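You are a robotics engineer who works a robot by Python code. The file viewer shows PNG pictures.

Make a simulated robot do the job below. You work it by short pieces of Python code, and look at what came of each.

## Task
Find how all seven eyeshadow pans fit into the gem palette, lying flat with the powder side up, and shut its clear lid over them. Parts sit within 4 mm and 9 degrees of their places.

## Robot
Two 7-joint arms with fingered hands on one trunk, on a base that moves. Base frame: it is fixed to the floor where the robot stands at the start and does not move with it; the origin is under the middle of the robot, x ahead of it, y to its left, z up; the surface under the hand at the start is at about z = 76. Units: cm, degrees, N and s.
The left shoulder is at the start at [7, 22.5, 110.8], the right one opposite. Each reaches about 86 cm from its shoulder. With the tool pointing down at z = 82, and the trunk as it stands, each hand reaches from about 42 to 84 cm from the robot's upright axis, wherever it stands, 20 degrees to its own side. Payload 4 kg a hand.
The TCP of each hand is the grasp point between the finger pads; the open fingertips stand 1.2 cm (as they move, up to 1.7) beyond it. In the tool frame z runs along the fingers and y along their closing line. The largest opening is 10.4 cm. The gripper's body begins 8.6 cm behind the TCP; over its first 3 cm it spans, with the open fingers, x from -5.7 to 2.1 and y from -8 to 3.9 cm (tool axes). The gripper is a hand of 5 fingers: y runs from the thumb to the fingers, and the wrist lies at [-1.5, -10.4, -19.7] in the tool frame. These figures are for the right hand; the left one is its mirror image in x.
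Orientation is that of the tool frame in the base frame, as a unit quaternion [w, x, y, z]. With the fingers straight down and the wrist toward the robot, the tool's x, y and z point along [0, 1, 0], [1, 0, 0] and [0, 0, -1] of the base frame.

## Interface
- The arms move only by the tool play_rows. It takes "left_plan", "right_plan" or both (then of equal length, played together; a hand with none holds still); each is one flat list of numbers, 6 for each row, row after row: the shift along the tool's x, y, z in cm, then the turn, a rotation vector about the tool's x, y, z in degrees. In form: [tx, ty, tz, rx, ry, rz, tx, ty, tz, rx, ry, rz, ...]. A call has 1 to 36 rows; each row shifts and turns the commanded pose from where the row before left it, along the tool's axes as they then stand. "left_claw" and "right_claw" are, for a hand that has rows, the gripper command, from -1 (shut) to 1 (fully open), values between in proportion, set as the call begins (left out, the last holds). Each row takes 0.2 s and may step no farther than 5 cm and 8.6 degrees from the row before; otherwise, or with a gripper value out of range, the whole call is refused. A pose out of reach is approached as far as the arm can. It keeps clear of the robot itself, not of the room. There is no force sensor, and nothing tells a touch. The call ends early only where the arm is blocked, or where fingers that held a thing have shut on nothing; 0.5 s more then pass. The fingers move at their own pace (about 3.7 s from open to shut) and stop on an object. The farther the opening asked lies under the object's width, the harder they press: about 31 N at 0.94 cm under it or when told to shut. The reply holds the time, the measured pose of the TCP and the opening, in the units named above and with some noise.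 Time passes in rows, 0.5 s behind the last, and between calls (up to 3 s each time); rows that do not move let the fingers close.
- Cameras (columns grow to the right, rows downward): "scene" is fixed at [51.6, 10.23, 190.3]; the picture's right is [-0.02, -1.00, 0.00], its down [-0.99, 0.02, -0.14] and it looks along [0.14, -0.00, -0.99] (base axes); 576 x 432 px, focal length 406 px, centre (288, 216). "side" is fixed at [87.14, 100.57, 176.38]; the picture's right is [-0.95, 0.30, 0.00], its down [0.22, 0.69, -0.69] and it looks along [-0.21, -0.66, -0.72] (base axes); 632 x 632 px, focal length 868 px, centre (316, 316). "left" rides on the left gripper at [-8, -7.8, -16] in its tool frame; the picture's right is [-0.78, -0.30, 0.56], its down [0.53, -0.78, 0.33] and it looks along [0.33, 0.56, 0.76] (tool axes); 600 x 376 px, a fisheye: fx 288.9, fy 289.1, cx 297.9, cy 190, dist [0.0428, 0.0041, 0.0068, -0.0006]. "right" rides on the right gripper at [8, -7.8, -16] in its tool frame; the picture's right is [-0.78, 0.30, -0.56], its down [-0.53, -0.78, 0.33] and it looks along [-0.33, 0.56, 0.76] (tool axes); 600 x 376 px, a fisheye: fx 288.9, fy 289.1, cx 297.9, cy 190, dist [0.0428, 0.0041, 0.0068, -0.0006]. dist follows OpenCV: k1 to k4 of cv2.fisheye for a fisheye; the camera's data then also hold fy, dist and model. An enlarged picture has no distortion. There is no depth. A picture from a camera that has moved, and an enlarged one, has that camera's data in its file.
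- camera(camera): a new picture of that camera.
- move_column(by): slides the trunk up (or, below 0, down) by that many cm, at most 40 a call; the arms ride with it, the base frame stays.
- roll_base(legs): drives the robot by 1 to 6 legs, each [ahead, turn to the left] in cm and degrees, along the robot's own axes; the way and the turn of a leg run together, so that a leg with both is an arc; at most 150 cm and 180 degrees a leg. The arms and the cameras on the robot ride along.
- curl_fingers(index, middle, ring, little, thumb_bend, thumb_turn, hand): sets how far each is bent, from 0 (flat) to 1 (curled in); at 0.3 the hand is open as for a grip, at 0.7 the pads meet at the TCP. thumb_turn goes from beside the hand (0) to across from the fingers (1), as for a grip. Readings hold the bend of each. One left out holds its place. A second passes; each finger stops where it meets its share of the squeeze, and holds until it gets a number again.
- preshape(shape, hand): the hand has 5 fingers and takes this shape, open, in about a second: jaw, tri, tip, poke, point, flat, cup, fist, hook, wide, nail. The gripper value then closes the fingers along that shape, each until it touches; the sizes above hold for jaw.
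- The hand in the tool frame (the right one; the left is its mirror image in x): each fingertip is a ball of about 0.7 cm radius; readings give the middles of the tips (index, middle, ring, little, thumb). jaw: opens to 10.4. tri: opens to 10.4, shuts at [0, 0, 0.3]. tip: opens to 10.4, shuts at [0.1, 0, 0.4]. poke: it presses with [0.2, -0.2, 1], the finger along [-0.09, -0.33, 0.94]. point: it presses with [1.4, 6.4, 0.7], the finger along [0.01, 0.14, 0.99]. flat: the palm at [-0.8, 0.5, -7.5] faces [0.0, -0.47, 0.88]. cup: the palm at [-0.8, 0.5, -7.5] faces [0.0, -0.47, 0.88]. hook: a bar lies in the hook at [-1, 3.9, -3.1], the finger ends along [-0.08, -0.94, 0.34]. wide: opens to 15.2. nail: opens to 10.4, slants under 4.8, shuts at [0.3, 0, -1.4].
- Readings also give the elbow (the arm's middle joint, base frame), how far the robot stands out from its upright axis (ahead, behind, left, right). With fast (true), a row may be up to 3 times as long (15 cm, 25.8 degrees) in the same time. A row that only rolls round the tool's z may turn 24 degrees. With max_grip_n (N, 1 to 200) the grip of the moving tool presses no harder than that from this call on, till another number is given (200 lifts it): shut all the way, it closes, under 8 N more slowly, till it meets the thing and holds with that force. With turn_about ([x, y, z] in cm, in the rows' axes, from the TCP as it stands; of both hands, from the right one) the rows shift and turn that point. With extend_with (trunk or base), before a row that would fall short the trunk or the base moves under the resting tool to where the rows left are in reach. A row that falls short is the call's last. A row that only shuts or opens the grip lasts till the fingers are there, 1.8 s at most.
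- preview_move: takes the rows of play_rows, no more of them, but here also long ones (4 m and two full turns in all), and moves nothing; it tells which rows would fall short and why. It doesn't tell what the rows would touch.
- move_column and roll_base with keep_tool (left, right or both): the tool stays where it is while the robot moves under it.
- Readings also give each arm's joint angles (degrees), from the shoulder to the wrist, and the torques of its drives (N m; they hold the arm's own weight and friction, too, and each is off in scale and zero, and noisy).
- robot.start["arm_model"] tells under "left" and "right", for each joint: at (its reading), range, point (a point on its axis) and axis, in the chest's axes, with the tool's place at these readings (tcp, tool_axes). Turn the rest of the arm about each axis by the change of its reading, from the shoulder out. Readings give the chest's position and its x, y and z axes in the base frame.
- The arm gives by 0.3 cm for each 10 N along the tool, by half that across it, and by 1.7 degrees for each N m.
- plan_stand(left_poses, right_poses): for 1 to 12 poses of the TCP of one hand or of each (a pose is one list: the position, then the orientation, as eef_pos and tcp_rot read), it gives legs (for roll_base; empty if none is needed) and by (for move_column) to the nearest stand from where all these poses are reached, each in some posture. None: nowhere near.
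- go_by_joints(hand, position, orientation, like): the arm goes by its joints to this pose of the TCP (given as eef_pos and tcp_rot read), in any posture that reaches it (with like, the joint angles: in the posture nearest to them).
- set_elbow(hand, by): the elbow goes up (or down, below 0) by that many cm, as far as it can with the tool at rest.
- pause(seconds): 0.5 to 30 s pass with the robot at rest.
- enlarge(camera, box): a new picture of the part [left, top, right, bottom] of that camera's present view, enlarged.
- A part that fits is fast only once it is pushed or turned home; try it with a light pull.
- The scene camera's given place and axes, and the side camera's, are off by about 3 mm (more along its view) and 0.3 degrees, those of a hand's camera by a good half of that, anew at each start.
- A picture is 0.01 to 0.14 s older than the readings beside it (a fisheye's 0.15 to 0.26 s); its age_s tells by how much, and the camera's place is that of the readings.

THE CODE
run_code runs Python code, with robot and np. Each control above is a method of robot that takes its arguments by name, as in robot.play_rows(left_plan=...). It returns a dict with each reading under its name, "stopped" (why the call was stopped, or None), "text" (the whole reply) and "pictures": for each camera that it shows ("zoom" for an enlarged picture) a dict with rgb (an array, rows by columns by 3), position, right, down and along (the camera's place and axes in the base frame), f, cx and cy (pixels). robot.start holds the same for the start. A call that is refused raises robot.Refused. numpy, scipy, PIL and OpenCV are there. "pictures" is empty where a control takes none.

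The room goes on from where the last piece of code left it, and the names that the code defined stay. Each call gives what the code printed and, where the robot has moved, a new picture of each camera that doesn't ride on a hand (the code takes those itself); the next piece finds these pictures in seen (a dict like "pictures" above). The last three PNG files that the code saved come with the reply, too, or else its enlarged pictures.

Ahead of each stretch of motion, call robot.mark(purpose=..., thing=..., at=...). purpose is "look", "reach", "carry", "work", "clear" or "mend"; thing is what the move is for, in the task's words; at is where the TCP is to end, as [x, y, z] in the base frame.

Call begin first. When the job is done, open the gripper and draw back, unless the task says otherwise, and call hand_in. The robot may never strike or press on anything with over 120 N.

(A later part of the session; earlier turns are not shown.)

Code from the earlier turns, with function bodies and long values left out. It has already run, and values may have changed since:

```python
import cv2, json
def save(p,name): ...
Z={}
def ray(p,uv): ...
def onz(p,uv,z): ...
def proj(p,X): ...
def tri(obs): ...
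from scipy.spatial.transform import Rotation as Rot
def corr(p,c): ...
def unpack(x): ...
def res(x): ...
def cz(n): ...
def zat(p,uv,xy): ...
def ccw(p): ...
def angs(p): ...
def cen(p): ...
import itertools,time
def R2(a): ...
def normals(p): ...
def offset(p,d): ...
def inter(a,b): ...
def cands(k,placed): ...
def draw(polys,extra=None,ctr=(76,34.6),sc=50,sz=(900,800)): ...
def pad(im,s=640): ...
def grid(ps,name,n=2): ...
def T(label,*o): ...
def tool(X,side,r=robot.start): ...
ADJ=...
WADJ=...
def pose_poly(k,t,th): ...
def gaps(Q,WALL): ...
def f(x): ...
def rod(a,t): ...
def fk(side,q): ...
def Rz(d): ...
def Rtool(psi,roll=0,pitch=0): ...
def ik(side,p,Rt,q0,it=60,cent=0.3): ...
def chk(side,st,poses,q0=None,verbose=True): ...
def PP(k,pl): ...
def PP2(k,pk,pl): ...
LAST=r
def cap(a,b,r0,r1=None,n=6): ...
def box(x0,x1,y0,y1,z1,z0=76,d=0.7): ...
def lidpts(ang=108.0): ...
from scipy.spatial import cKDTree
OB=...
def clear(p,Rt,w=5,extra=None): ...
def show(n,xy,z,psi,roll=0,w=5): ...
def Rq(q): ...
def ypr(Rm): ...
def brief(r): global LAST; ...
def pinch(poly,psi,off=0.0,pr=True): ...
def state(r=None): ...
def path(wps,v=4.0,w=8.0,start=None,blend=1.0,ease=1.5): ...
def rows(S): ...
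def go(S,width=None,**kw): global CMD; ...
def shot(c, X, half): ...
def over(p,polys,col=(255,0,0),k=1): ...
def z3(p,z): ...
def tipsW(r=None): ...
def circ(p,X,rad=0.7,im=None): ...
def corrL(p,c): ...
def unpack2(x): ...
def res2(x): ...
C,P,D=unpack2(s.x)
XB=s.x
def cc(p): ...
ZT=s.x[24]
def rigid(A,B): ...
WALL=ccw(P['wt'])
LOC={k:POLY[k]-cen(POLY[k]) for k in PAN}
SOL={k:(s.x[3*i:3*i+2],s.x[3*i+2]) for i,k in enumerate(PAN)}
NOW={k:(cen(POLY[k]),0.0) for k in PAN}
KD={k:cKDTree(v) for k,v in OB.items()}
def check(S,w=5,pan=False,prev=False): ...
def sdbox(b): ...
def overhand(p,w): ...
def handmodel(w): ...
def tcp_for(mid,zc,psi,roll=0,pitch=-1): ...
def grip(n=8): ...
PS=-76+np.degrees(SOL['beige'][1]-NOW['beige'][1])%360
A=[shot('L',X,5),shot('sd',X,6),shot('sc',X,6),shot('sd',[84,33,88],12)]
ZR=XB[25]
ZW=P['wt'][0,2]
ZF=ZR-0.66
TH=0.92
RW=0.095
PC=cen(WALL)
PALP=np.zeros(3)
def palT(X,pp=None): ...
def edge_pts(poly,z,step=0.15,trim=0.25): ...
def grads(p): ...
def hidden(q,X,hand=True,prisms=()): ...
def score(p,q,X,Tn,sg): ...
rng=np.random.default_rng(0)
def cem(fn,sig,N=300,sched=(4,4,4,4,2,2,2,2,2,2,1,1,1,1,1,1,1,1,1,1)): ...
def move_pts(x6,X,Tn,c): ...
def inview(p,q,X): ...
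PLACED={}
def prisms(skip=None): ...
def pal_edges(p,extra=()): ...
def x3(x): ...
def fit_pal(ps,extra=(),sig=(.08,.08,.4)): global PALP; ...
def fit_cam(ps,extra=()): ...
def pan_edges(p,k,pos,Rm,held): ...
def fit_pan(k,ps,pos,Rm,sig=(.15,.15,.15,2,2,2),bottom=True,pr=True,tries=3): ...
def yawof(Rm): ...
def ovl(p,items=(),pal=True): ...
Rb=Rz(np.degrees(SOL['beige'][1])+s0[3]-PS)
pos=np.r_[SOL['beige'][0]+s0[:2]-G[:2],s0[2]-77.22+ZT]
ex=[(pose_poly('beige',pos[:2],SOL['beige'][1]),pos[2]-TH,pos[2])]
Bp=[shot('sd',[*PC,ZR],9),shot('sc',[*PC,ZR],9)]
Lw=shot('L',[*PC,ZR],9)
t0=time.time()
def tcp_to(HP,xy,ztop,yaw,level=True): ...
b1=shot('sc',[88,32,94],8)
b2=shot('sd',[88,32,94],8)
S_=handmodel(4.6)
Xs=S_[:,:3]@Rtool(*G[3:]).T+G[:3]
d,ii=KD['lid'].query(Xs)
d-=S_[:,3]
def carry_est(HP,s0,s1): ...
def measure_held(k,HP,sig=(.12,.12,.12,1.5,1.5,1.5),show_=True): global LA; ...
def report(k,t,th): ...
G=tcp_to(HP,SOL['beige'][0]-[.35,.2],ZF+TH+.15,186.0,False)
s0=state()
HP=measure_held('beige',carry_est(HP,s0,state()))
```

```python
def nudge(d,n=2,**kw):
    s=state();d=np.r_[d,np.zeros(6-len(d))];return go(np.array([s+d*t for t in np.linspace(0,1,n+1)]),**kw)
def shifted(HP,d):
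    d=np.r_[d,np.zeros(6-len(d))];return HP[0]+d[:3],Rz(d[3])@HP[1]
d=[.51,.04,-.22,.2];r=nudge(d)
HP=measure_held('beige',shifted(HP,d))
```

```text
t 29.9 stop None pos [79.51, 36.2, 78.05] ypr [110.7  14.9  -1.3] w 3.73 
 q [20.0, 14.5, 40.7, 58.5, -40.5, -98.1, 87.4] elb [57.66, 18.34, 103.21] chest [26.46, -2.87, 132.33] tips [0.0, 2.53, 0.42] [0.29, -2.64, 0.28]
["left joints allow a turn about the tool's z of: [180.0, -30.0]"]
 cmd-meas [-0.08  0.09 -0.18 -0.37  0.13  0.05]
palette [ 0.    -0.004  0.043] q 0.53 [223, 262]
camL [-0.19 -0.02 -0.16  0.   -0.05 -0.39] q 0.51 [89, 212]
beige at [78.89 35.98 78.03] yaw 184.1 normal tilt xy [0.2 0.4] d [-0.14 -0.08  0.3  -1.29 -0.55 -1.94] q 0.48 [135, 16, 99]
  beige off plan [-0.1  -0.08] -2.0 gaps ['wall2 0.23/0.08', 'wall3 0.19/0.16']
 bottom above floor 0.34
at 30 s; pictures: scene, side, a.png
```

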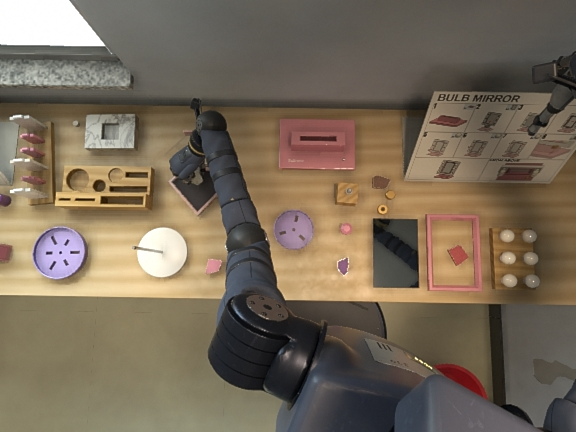

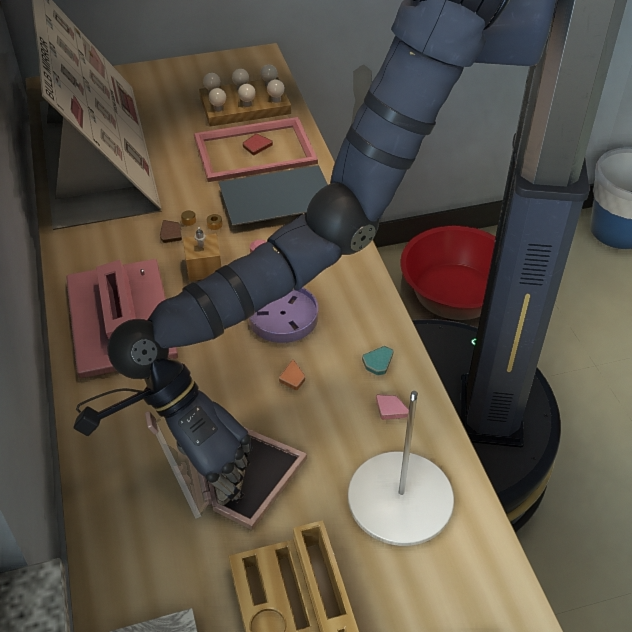

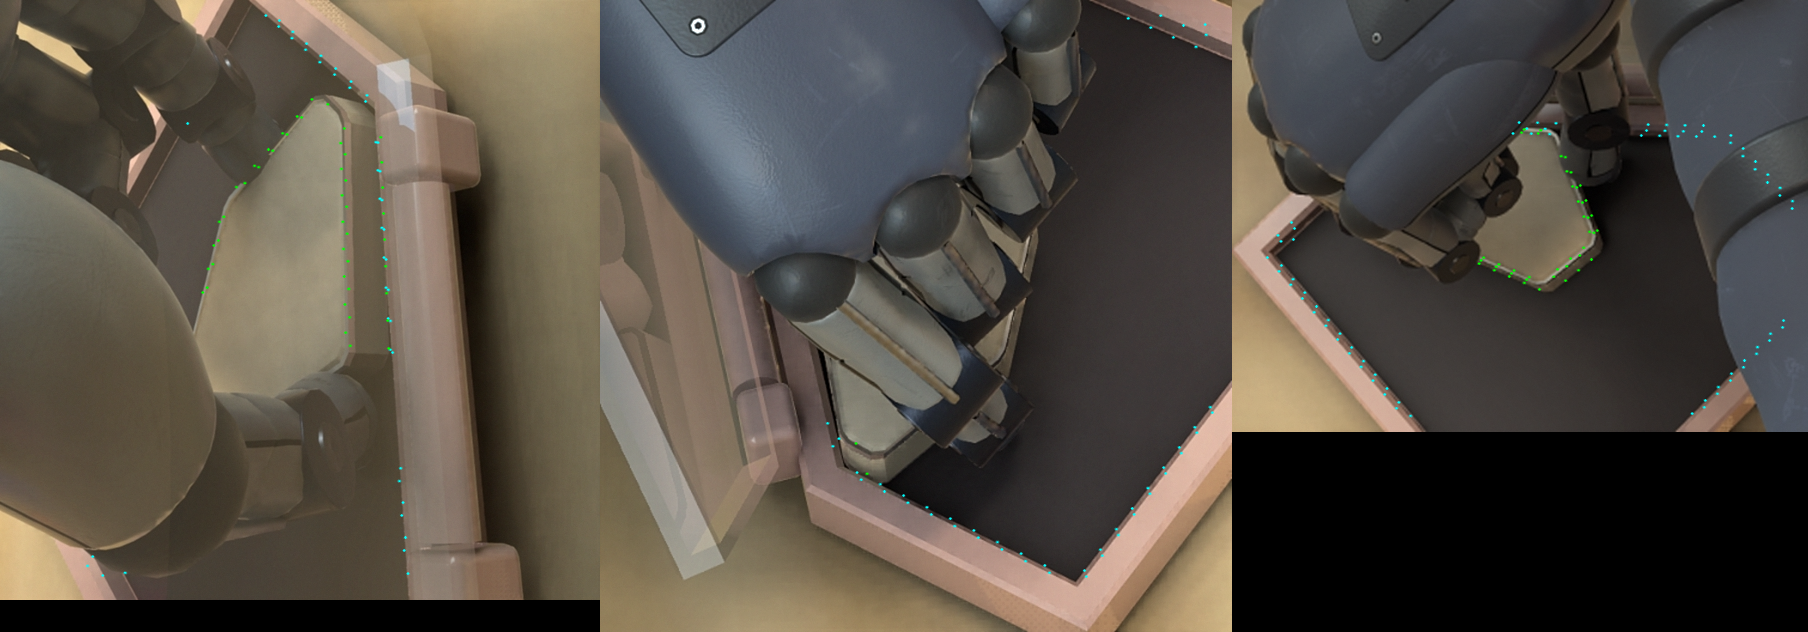

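```python
l2=sdbox([115,400,240,525]);tw=tipsW();print(tw)
grid([(l2['rgb']*.5+Z['lid_sd']['rgb']*.5).astype(np.uint8),ovl(shot('sc',tw[1],3.5),pal=False)],'a.png')
```

```text
[[78.52412184 38.54175878 77.70141707]
 [80.09764394 33.60739678 77.79469009]]
at 30 s; pictures: a.png
```

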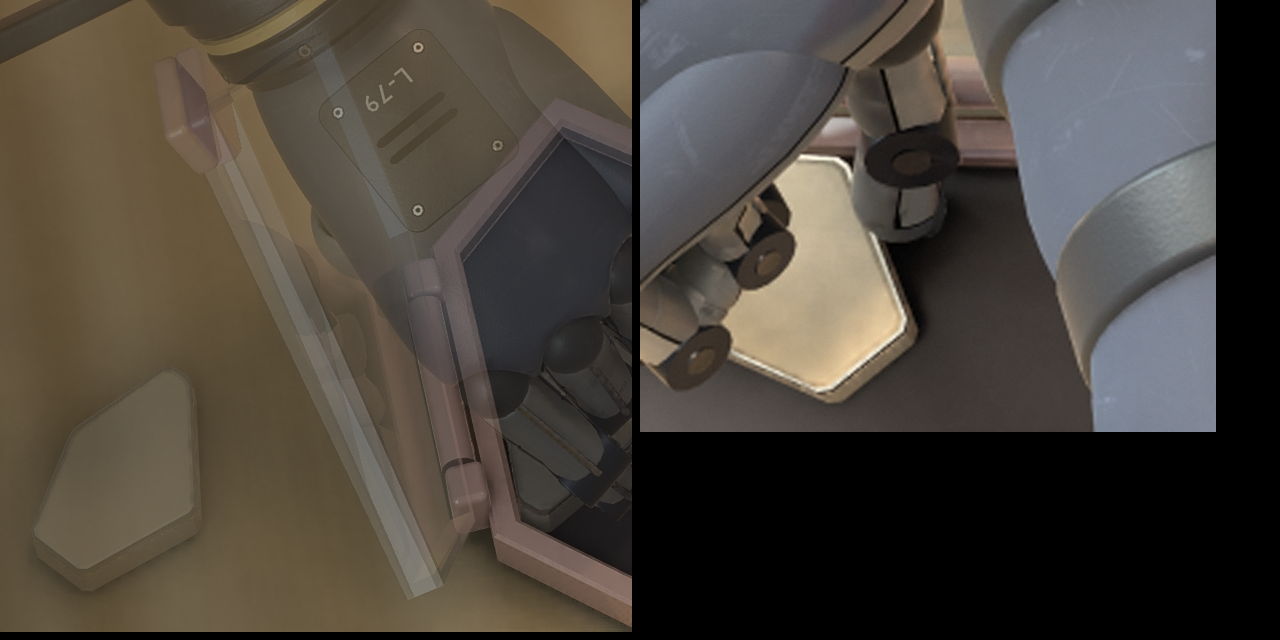

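```python
d=[0.0,.08,-.25,0,-5];r=nudge(d)
HP=measure_held('beige',(HP[0]+[.1,.08,-.25],Rz(186)),sig=(.12,.12,.12,3,3,1.5))
```

```text
t 30.9 stop None pos [79.05, 36.4, 78.07] ypr [110.6   9.8  -1.2] w 3.82 
 q [16.8, 12.0, 41.3, 64.8, -40.1, -95.7, 89.1] elb [55.44, 17.68, 101.96] chest [26.51, -2.72, 132.22] tips [0.03, 2.42, 0.38] [0.2, -2.77, 0.23]
["left joints allow a turn about the tool's z of: [200.0, -50.0]"]
 cmd-meas [ 0.46 -0.12 -0.27  0.15  0.12 -0.14]
palette [ 0.005 -0.006  0.041] q 0.55 [213, 248]
camL [ 0.2   0.14 -0.02 -0.    0.32 -0.28] q 0.45 [114, 236]
beige at [78.98 35.96 77.92] yaw 184.3 normal tilt xy [ 2.5 -0.6] d [-0.01 -0.1   0.14  0.55  2.48 -1.72] q 0.45 [146, 47, 68]
  beige off plan [-0.01 -0.1 ] -1.8 gaps ['wall2 0.13/0.00', 'wall3 0.14/0.11']
 bottom above floor 0.23
at 31 s; pictures: scene, side, a.png
```

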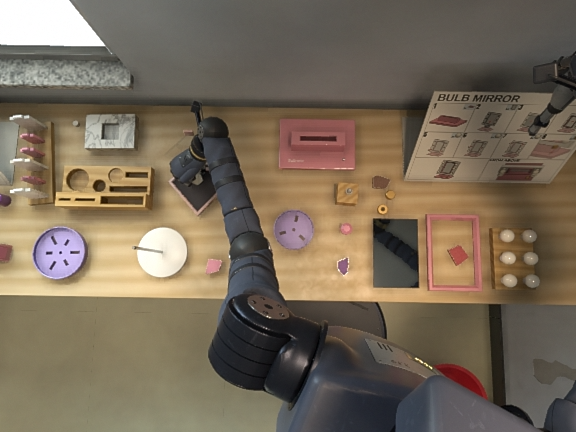

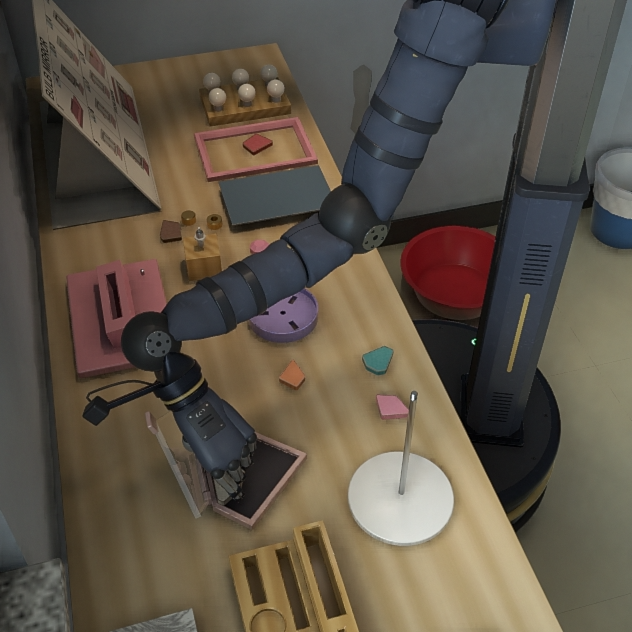

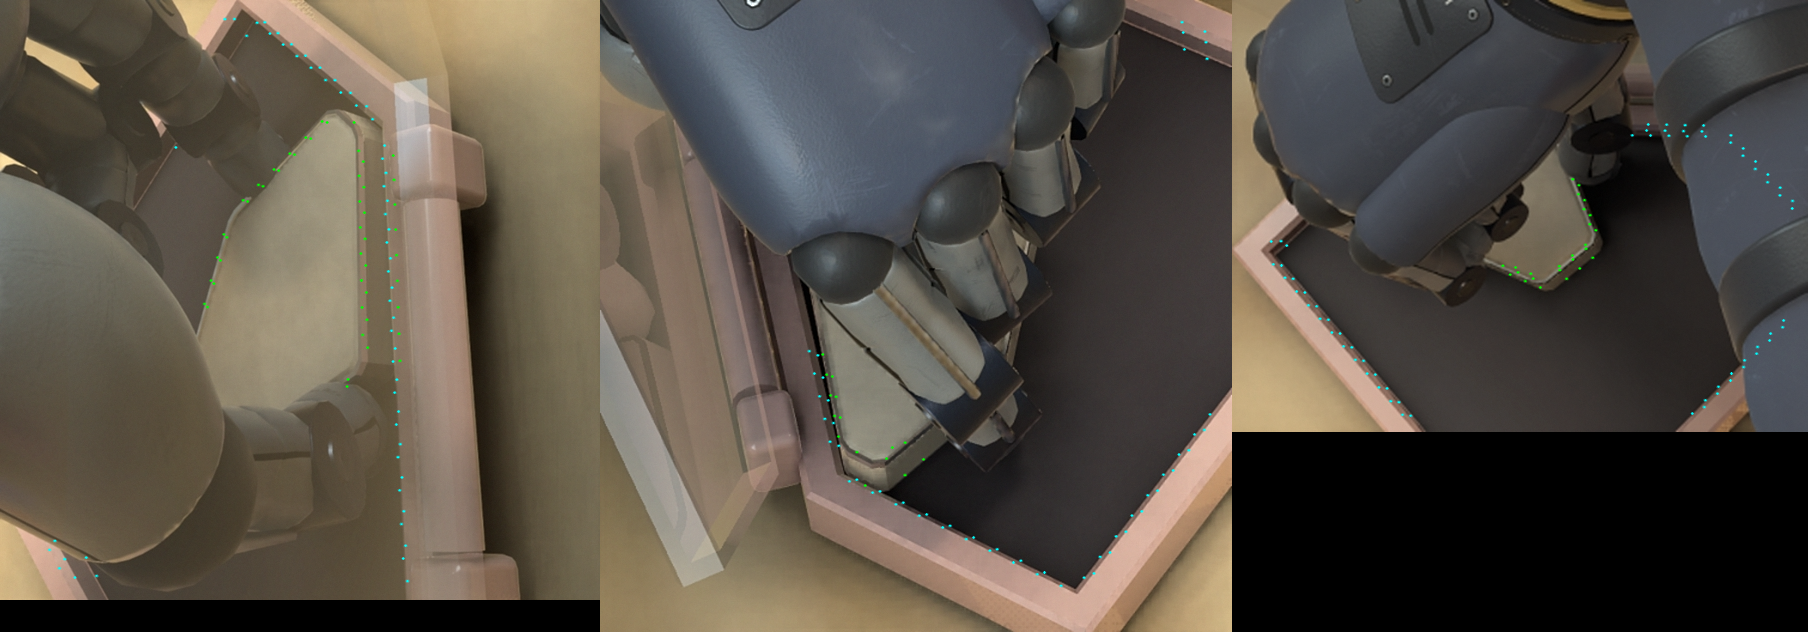

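```python
print(LAST['left_joint torques'])
robot.mark(purpose="clear",thing="beige eyeshadow pan",at=[76.5,35.5,83])
r=nudge([0,0,0],1,width=4.8);print(r['left_joint torques'])
s0=state();S=path([s0+[-.1,0,1.2,0,0,0],s0+[-2.5,-1,5,-6,-4,0]],v=[.8,2.5]);r=go(S);print(r['left_joint torques'])
def measure_placed(ks,show_=True,cams_=('sd','sc','L')):
    ctr=np.r_[PC,ZR];Bp=[shot('sd',ctr,9),shot('sc',ctr,9)];fit_pal(Bp);ims=[]
    for k in ks:
        t,th=PLACED[k];X=np.r_[t,ZF+TH];A=[shot(c,X,5) for c in cams_]
        if 'L' in cams_: fit_cam([A[-1],shot('L',ctr,9)])
        H=fit_pan(k,A,X,Rz(np.degrees(th)),(.1,.1,.1,1.5,1.5,1.5),tries=2);PLACED[k]=(H[0][:2],np.radians(yawof(H[1])));report(k,*PLACED[k])
        if not ims: ims=[pad(ovl(p,[(k,*H)],False),632)[:,:p['rgb'].shape[1]] for p in A]
    if show_:save(np.hstack(ims),'a.png')
PLACED['beige']=(HP[0][:2],np.radians(yawof(HP[1])));measure_placed(['beige'])
```

```text
[7.54, 4.99, 0.09, 2.95, -0.06, 0.55, 0.22]
t 32.4 stop None pos [79.19, 36.52, 78.08] ypr [110.6   9.8  -1.2] w 4.88 
 q [16.9, 12.1, 41.3, 64.6, -40.2, -95.6, 89.2] elb [55.38, 17.8, 102.33] chest [26.49, -2.86, 132.3] tips [-0.08, 3.11, 0.41] [0.29, -3.03, 0.22]
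["left joints allow a turn about the tool's z of: [200.0, -50.0]"]
 cmd-meas [-0.14 -0.12 -0.01  0.    0.    0.  ]
[7.89, 3.71, -0.12, 2.96, 0.57, 0.0, 0.0]
t 33.9 stop None pos [76.91, 35.18, 82.61] ypr [104.4   5.7  -1.3] w 4.86 
 q [8.0, 7.0, 39.1, 86.6, -38.7, -100.0, 81.7] elb [49.91, 16.92, 100.26] chest [26.69, -2.74, 132.36] tips [-0.06, 3.06, 0.42] [-0.07, -3.32, 0.32]
["left joints allow a turn about the tool's z of: [280.0, -120.0]"]
 cmd-meas [-0.22  0.34  0.47  0.14  0.09  0.1 ]
[7.87, 5.96, 0.41, 4.92, -0.75, -0.09, 0.03]
palette [ 0.015 -0.002  0.134] q 0.56 [270, 173]
camL [ 0.04  0.04 -0.05  0.02  0.    0.1 ] q 0.63 [177, 320]
beige at [78.95 36.16 77.96] yaw 183.7 normal tilt xy [0.2 0.2] d [-0.03  0.21  0.26 -0.2   0.18 -0.59] q 0.58 [192, 39, 225]
  beige off plan [-0.05  0.1 ] -2.5 gaps ['wall2 0.20/0.01', 'wall3 0.02/-0.01']
at 34 s; pictures: scene, side, a.png
```

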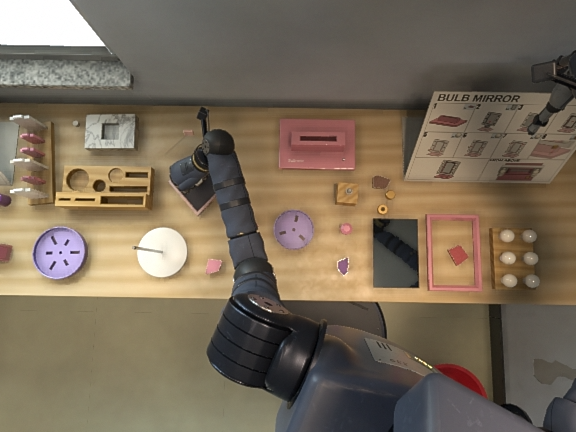

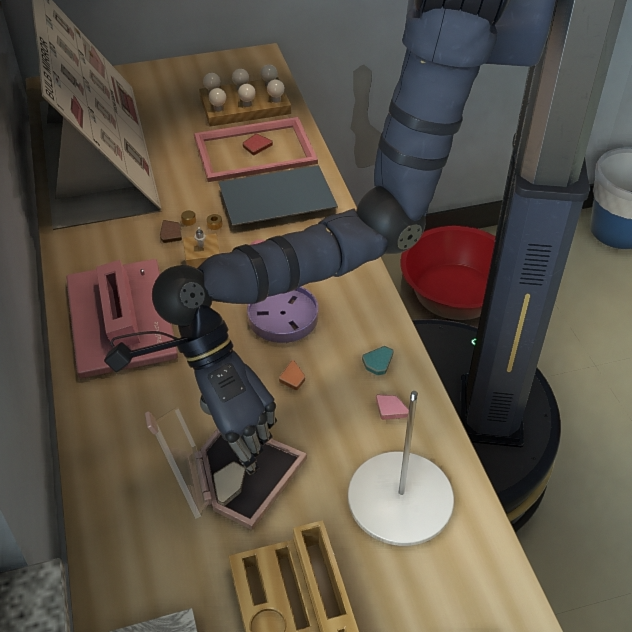

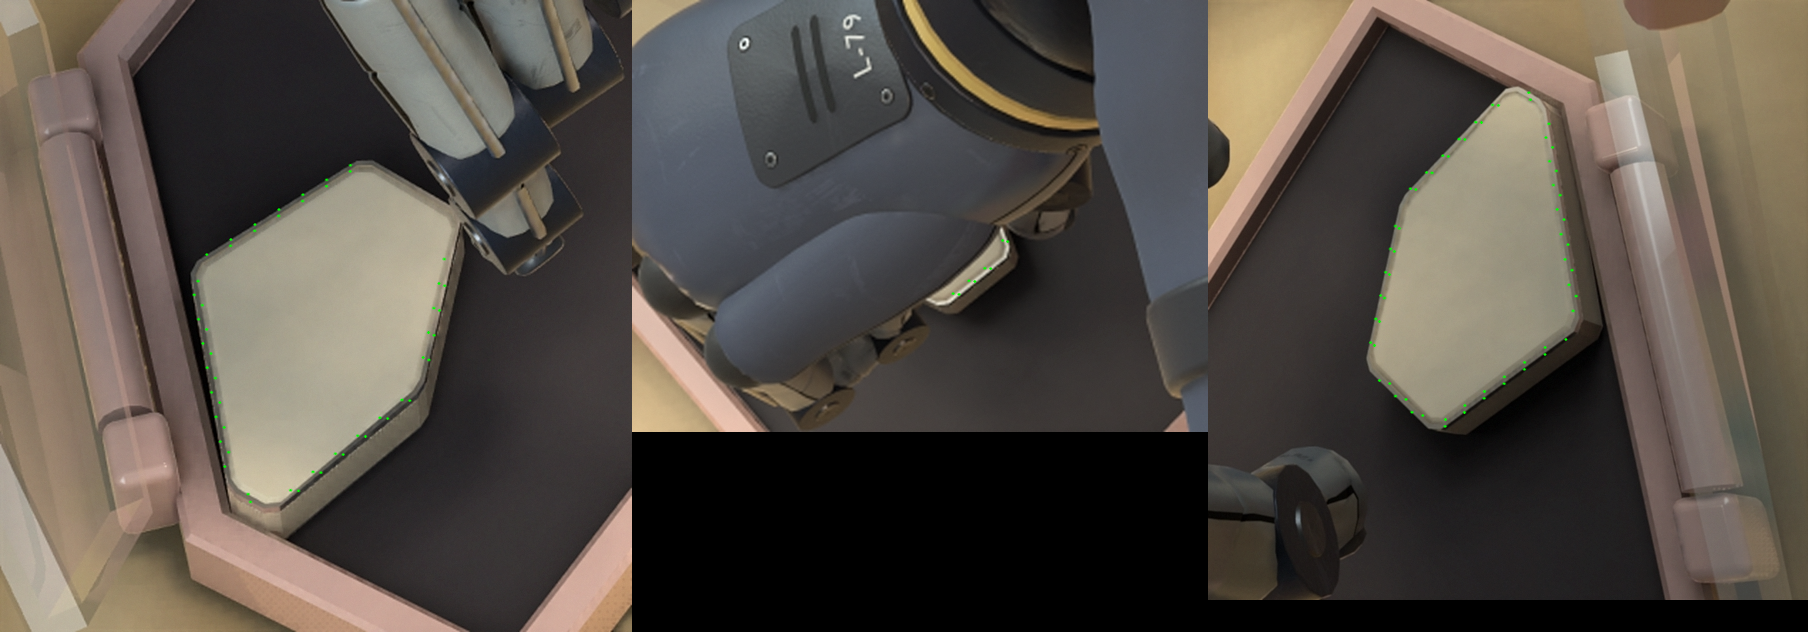

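```python
Z['pal_sd']['cam']='sd';q=cc(Z['pal_sd']);a=onz(q,(678/2,1149/2),ZR-.08);print('palette foot z',zat(q,(680/2,1196/2),a).round(2))
ZTOP=77.96
def pick_pose(k,psi,off=0,roll=0,zc=77.0):
    m,wd=pinch(pose_poly(k,*NOW[k]),psi,off);return np.array(tcp_for(m,zc,psi,roll)),wd
G,wd=pick_pose('purple',-94.5)
robot.mark(purpose="reach",thing="purple eyeshadow pan",at=G[:3].round(1).tolist())
S=path([[72,30,87,75,0,-1],[55,-2,85,-80,0,-1],G+[0,0,4.5,0,0,0],G+[0,0,1.8,0,0,0]],v=[4,4,3,2],w=8.4);check(S,5)
r=go(S,width=wd+1.6)
def measure_table(k,cams_=('L','sd','sc')):
    t,th=NOW[k];X=np.r_[t,ZT];A=[shot(c,X+[0,0,.5],5) for c in cams_];Rm=Rz(np.degrees(th));global LA;LA=A
    sg=(.15,.15,.001,.01,.01,1.5)
    HL=fit_pan(k,A[:1],X,Rm,(.2,.2,.15,.3,.3,1));Hf=fit_pan(k,A[1:],X,Rm,sg)
    save(np.hstack([pad(circ(p,tipsW(),im=ovl(p,[(k,*(HL if p['cam']=='L' else Hf))],False)),632)[:,:p['rgb'].shape[1]] for p in A]),'a.png');return HL,Hf
HL,Hf=measure_table('purple')
```

```text
palette foot z [77.66 43.23 76.2 ]
  index edge 3 at 1.73/4.32 angle -1.5;  thumb edge 0 at 1.29/2.26 angle -1.8; width 2.84
27 rows; clear [(3.1, 'plate'), (4.6, 'lid'), (5.1, 'dish'), (5.2, 'knob')]
t 39.7 stop None pos [52.97, -5.63, 79.4] ypr [-94.1  -0.3  -0.9] w 4.51 
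 q [0.1, 45.8, -59.1, 116.6, 30.3, -38.9, -12.1] elb [52.57, 34.43, 108.12] chest [26.66, -2.75, 132.37] tips [0.02, 2.94, 0.39] [0.03, -3.06, 0.31]
["left joints allow a turn about the tool's z of: [240.0, -80.0]"]
 cmd-meas [ 0.04 -0.11 -0.22 -0.37  0.31 -0.07]
purple at [52.79 -5.72 77.21] yaw 360.0 normal tilt xy [0.1 0.4] d [-0.16  0.17  0.19 -0.4   0.06 -0.04] q 0.61 [172]
purple at [52.93 -5.88 77.02] yaw 359.7 normal tilt xy [ 0. -0.] d [-0.01  0.01 -0.    0.    0.   -0.27] q 0.59 [136, 15]
at 40 s; pictures: scene, side, a.png
```

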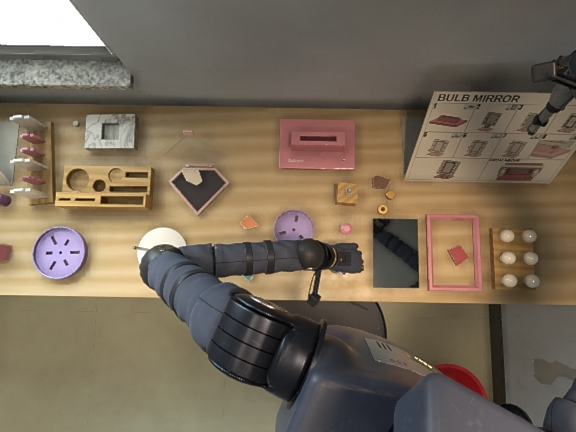

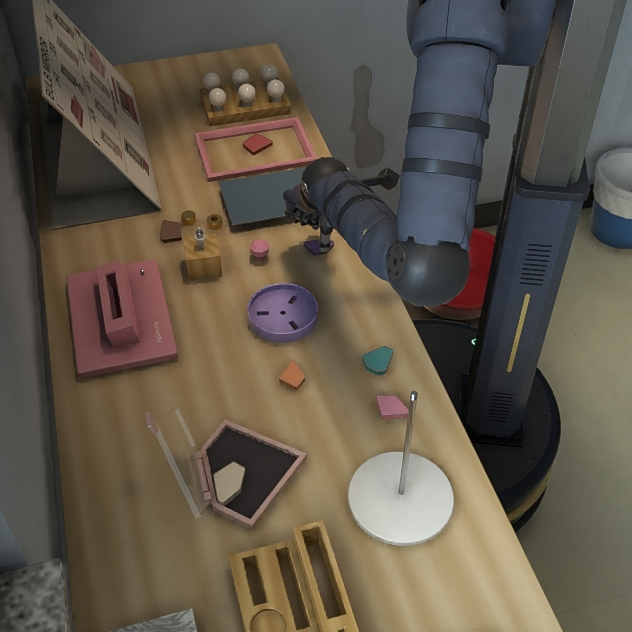

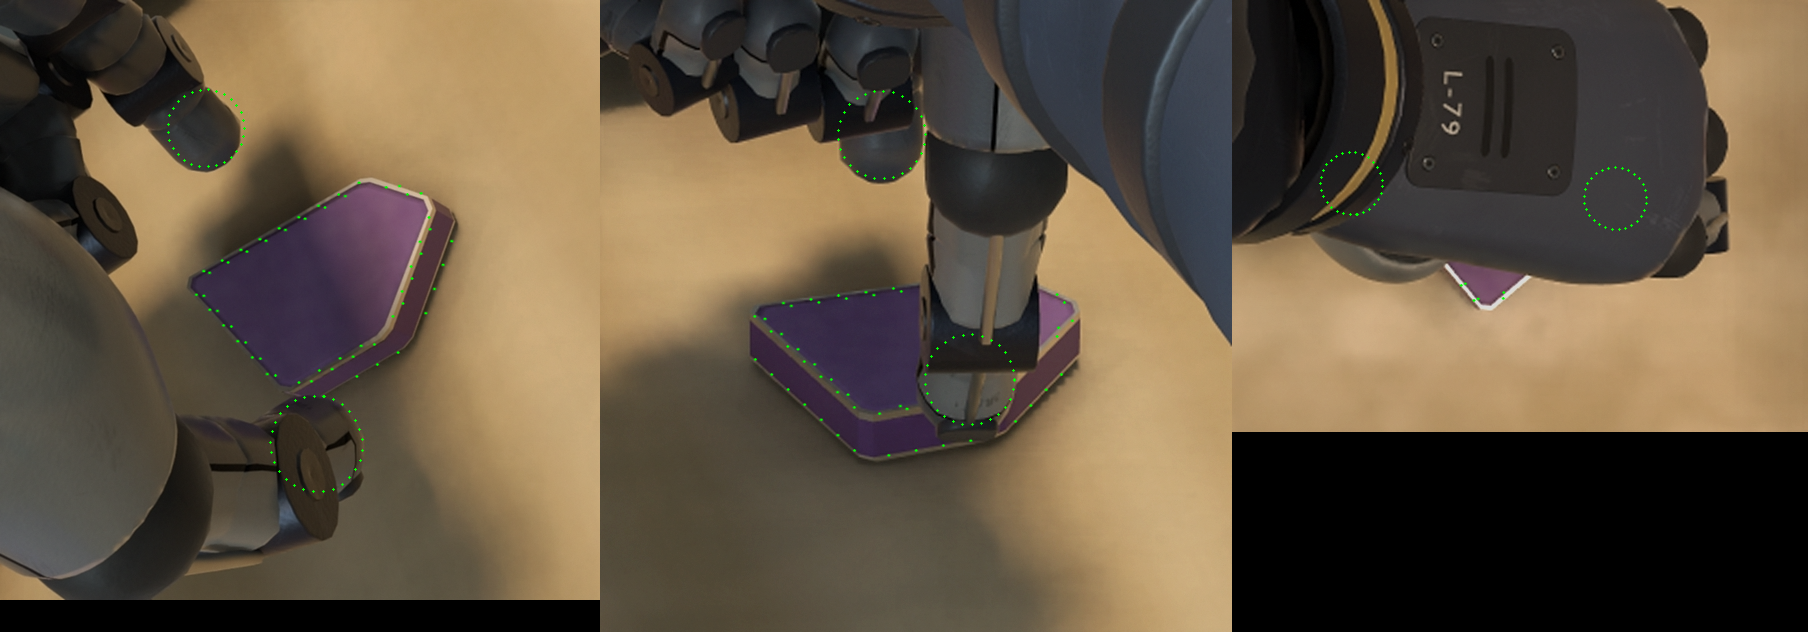

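```python
def rel(ds,**kw):
    s=state();pk={a:kw.pop(a) for a in('v','w','ease') if a in kw};return go(path([s+np.r_[d,np.zeros(6-len(d))] for d in ds],**pk),**kw)
rel([[-.05,.02,-1.85]],v=.8,ease=1)
r=grip(7);X=np.r_[NOW['purple'][0],ZT];A=[shot(c,X,5) for c in('L','sd','sc')]
H0=fit_pan('purple',A[1:],X,np.eye(3),(.15,.15,.001,.01,.01,2));sg=state()
robot.mark(purpose="carry",thing="purple eyeshadow pan",at=[77.2,30.8,78.3])
if abs(r['left_grip_width']-wd)<0.6: rel([[0,0,1.2],[.3,1,4]],v=[.8,2])
B=shot('L',X+[.3,1,4],5);save(np.hstack([A[0]['rgb'],B['rgb']]),'a.png')
```

```text
t 40.9 stop None pos [52.86, -5.64, 77.41] ypr [-94.   -0.3  -0.9] w 4.51 
 q [0.2, 44.4, -60.0, 112.7, 30.4, -36.4, -13.4] elb [52.54, 33.74, 107.34] chest [26.66, -2.75, 132.36] tips [0.02, 2.94, 0.39] [0.03, -3.06, 0.31]
["left joints allow a turn about the tool's z of: [240.0, -80.0]"]
 cmd-meas [ 0.06  0.03  0.14 -0.11  0.   -0.  ]
t 42.8 stop None pos [52.88, -5.63, 77.42] ypr [-94.   -0.2  -0.9] w 2.84 
 q [0.2, 44.4, -60.0, 112.7, 30.4, -36.4, -13.4] elb [52.54, 33.74, 107.34] chest [26.66, -2.75, 132.36] tips [0.05, 1.96, 0.29] [0.01, -1.87, 0.22]
["left joints allow a turn about the tool's z of: [240.0, -80.0]"]
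purple at [52.96 -5.98 77.02] yaw 359.7 normal tilt xy [-0.  0.] d [ 0.01 -0.09 -0.   -0.   -0.   -0.28] q 0.54 [116, 8]
t 44.2 stop None pos [53.32, -4.64, 81.33] ypr [-94.   -0.2  -0.9] w 2.84 
 q [0.0, 48.8, -58.0, 120.9, 31.0, -40.4, -10.8] elb [53.41, 36.03, 109.23] chest [26.66, -2.74, 132.36] tips [0.05, 1.96, 0.29] [0.01, -1.87, 0.22]
["left joints allow a turn about the tool's z of: [250.0, -90.0]"]
 cmd-meas [-0.14  0.01  0.09  0.    0.    0.  ]
at 44 s; pictures: scene, side, a.png
```

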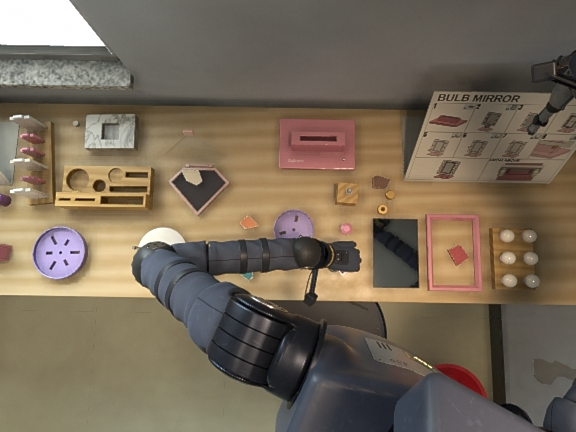

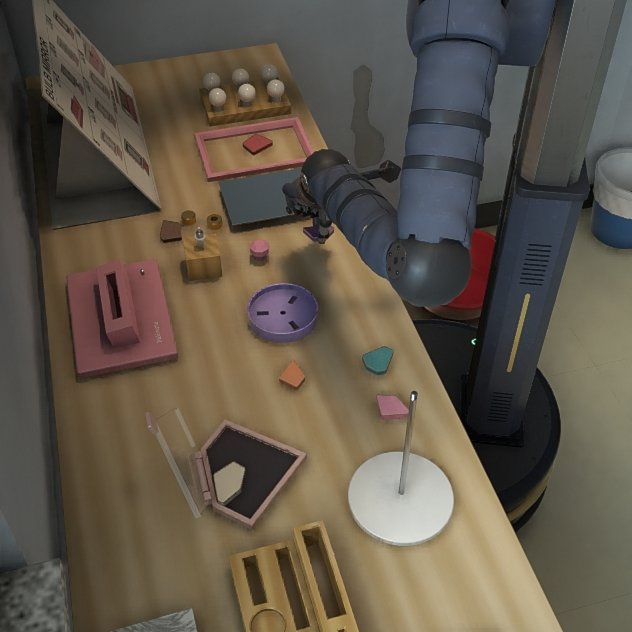

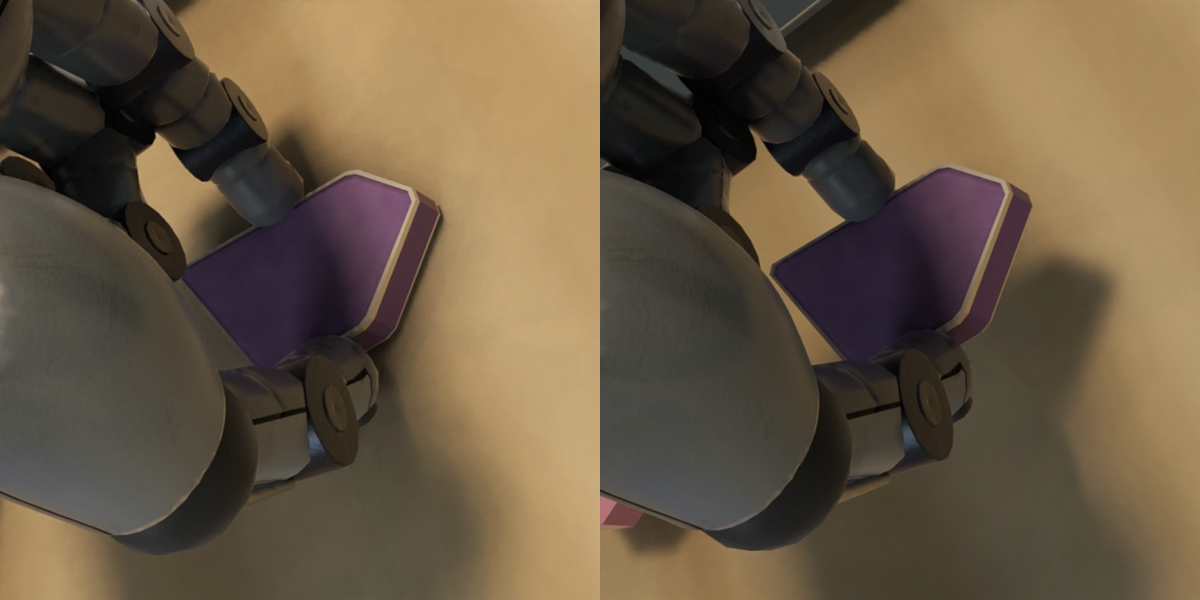

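```python
ZFE=ZF;ZF=ZTOP-TH
def pal_edges(p,extra=()):
    q=cc(p);Wl=palT(WALL);o=[]
    for poly,z,far in((Wl,ZW,0),(offset(Wl,.14),ZR,0),(Wl,ZFE,1)):
        X,Tn,Nn=edge_pts(poly,z,.25);k=~hidden(q,X,prisms=prisms()+list(extra))&inview(p,q,X)
        if far:d=X-q['position'];k&=(d*Nn).sum(1)/np.linalg.norm(d,axis=1)>0.1
        o.append((X[k],Tn[k]))
    return np.vstack([a for a,b in o]),np.vstack([b for a,b in o])
OB['lid']=lidpts(109.8);KD['lid']=cKDTree(OB['lid'])
measure_placed(['beige'],False,('sd','sc'))
HP=carry_est(H0,sg,state())
G=tcp_to(HP,SOL['purple'][0]+[-1.1,-.7],ZTOP+.2,93.8,False);print(G);print(clear(G[:3],Rtool(*G[3:]),3.5)[:2])
for pt in(-15,-20,-25):
    Rt=Rtool(0,0,pt);print(pt,clear(np.array([77.4,31.7,77.9])-Rt@[0,-2.4,.3],Rt,3.5)[:2])
S=path([[60,12,84,-55,0,-1],G+[-2,-2,5,0,0,0],G+[0,0,2.5,0,0,0],G+[0,0,.9,0,0,0]],v=[4.5,4.5,3,1.2],w=8.4);check(S,3,True)
s0=state();r=go(S);HP=measure_held('purple',carry_est(HP,s0,state()),sig=(.2,.2,.2,2,2,2))
```

```text
palette [ 0.003 -0.007  0.124] q 0.65 [382, 332]
beige at [78.94 36.16 77.97] yaw 183.6 normal tilt xy [0.1 0.7] d [-0.02 -0.    0.01 -0.65  0.09 -0.11] q 0.61 [220, 229]
  beige off plan [-0.06  0.1 ] -2.6 gaps ['wall2 0.20/0.01', 'wall3 0.03/-0.01']
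[ 7.79632273e+01  3.10010092e+01  7.85563935e+01  6.96699945e-02
 -1.97007774e-01 -9.24535424e-01]
[(0.15315283134342061, 'lid'), (10.803142926834854, 'rod')]
-15 [(-0.7617112933237893, 'lid'), (8.671316591714778, 'rod')]
-20 [(-0.45506353742629, 'lid'), (7.970729774852579, 'rod')]
-25 [(-0.26383745344607684, 'lid'), (7.44699688350982, 'rod')]
16 rows; clear [(0.5, 'lid'), (2.4, 'dish'), (5.3, 'knob'), (6.2, 'plate')]
t 47.9 stop None pos [78.13, 30.88, 79.51] ypr [-0.5 -0.6 -1.1] w 2.81 
 q [-39.2, 52.2, 6.3, 97.2, 17.9, -29.3, 51.7] elb [43.31, 43.2, 115.48] chest [26.68, -2.73, 132.38] tips [0.05, 1.96, 0.29] [0.01, -1.87, 0.22]
["left joints allow a turn about the tool's z of: [30.0, -220.0]"]
 cmd-meas [-0.17  0.12 -0.05  0.56  0.37  0.13]
palette [ 0.003 -0.007  0.127] q 0.66 [267, 127]
camL [ 0.01 -0.04 -0.08  0.04 -0.27  0.11] q 0.63 [84, 269]
purple at [78.44 30.87 79.15] yaw 93.2 normal tilt xy [-1.9 -2.6] d [-0.03 -0.11  0.04  3.02 -1.75 -0.05] q 0.6 [138, 43, 69]
  purple off plan [-0.97 -0.93] -0.7 gaps ['beige 0.75/0.87', 'wall2 1.05/0.98', 'wall1 0.05/0.04']
 bottom above floor 1.19
at 48 s; pictures: scene, side, a.png
```

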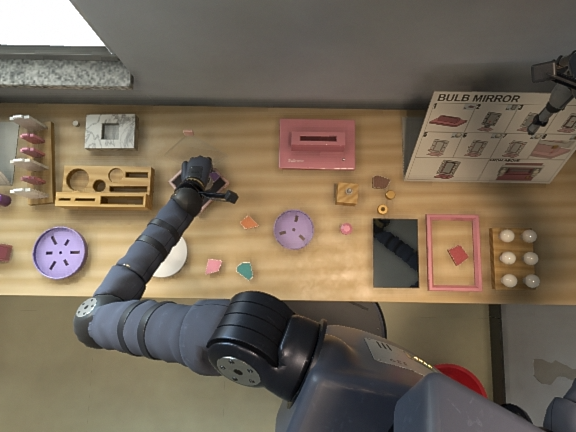

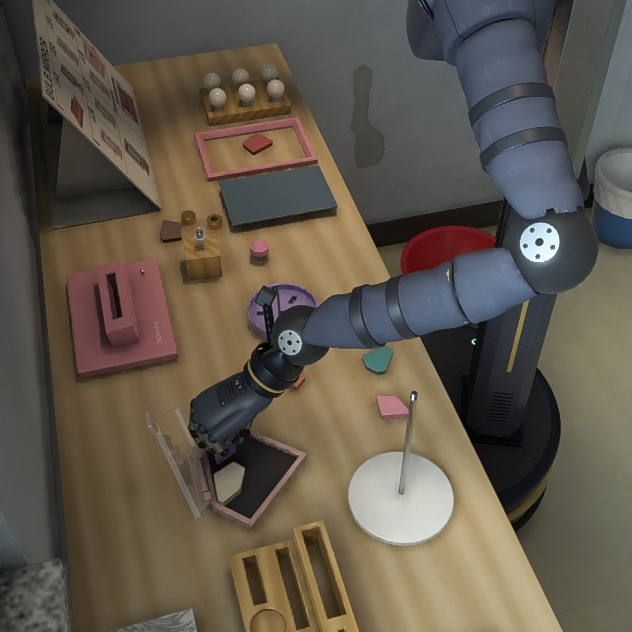

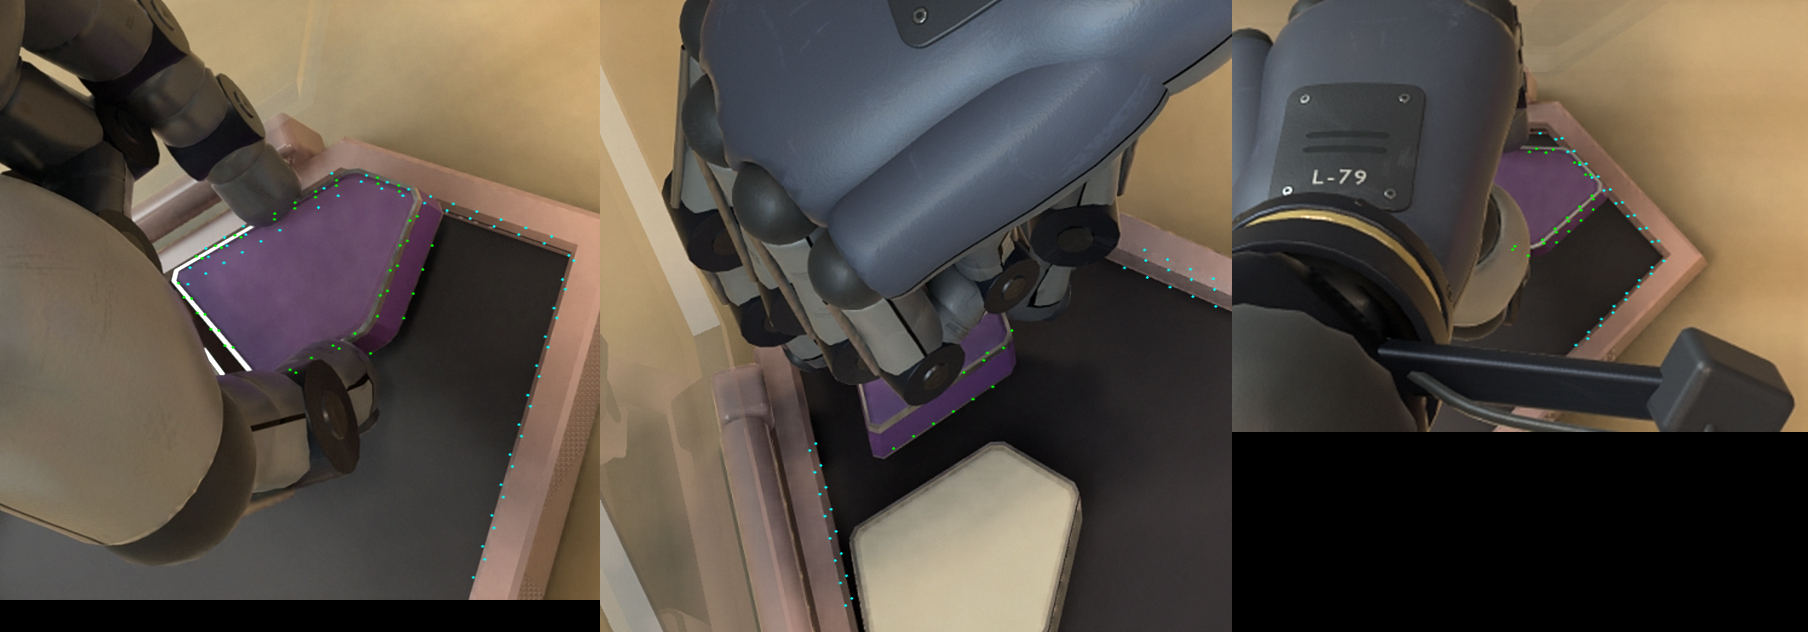

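```python
p=cc(LA[1]);d=ray(p,(165,325));t=(LAST['left_eef_pos'][1]+1.5-p['position'][1])/d[1];print('pip',tool(p['position']+t*d,'left',LAST).round(2))
rel([[-.3,.2,-.4,.5],[-.3,.25,-1.1,.7]],v=.5,ease=1)
r=nudge([0,0,0],1,width=3.5)
HP=measure_held('purple',(np.r_[HP[0][:2]+[-.3,.25],ZTOP],Rz(93.9)))
tw=tipsW();print(tw)
for ps_,pt in((0,-30),(0,-35),(15,-30),(15,-35),(20,-30),(20,-35)):
    Rt=Rtool(ps_,0,pt);print(ps_,pt,clear(np.array([77.4,31.7,77.9])-Rt@LAST['left_fingertips'][4],Rt,3.4)[:2])
```

```text
pip [ 1.51  3.27 -2.24]
t 49.0 stop None pos [77.76, 31.12, 78.24] ypr [ 0.6 -0.4 -1.1] w 2.81 
 q [-38.3, 50.1, 5.8, 95.8, 16.3, -28.9, 51.6] elb [42.6, 42.54, 114.66] chest [26.67, -2.74, 132.38] tips [0.05, 1.96, 0.29] [0.01, -1.87, 0.22]
["left joints allow a turn about the tool's z of: [310.0, -220.0]"]
 cmd-meas [ 0.07  0.01  0.17 -0.44 -0.15 -0.  ]
t 50.1 stop None pos [77.78, 31.08, 78.27] ypr [ 0.6 -0.4 -1.1] w 3.57 
 q [-38.3, 50.1, 5.8, 95.9, 16.3, -29.0, 51.6] elb [42.6, 42.54, 114.66] chest [26.66, -2.74, 132.38] tips [-0.03, 2.41, 0.36] [-0.02, -2.38, 0.24]
["left joints allow a turn about the tool's z of: [310.0, -220.0]"]
 cmd-meas [-0.02  0.04 -0.03  0.    0.    0.  ]
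palette [-0.002 -0.003  0.118] q 0.67 [250, 137]
camL [ 0.1  -0.03 -0.1   0.08 -0.24  0.14] q 0.65 [117, 294]
purple at [78.01 31.02 78.  ] yaw 95.3 normal tilt xy [-2.2 -0.7] d [-0.14 -0.1   0.04  0.64 -2.18  1.36] q 0.69 [167, 11, 78]
  purple off plan [-1.4  -0.79] 1.4 gaps ['beige 0.37/0.61', 'wall2 1.43/1.52', 'wall1 0.39/0.43']
 bottom above floor 0.04
[[80.19640891 31.07491779 77.95449698]
 [75.40520166 31.03124771 77.98652856]]
0 -30 [(0.05598353065775297, 'lid'), (7.075744099855109, 'rod')]
0 -35 [(0.3680683208140243, 'lid'), (6.865405502258287, 'rod')]
15 -30 [(0.21046086963216393, 'lid'), (10.514536477367903, 'org')]
15 -35 [(0.5142111845340167, 'lid'), (9.522540214864257, 'dish')]
20 -30 [(0.3108716753448426, 'lid'), (10.307825174291008, 'dish')]
20 -35 [(0.6274263174392072, 'lid'), (9.023232892078731, 'dish')]
at 50 s; pictures: scene, side, a.png
```

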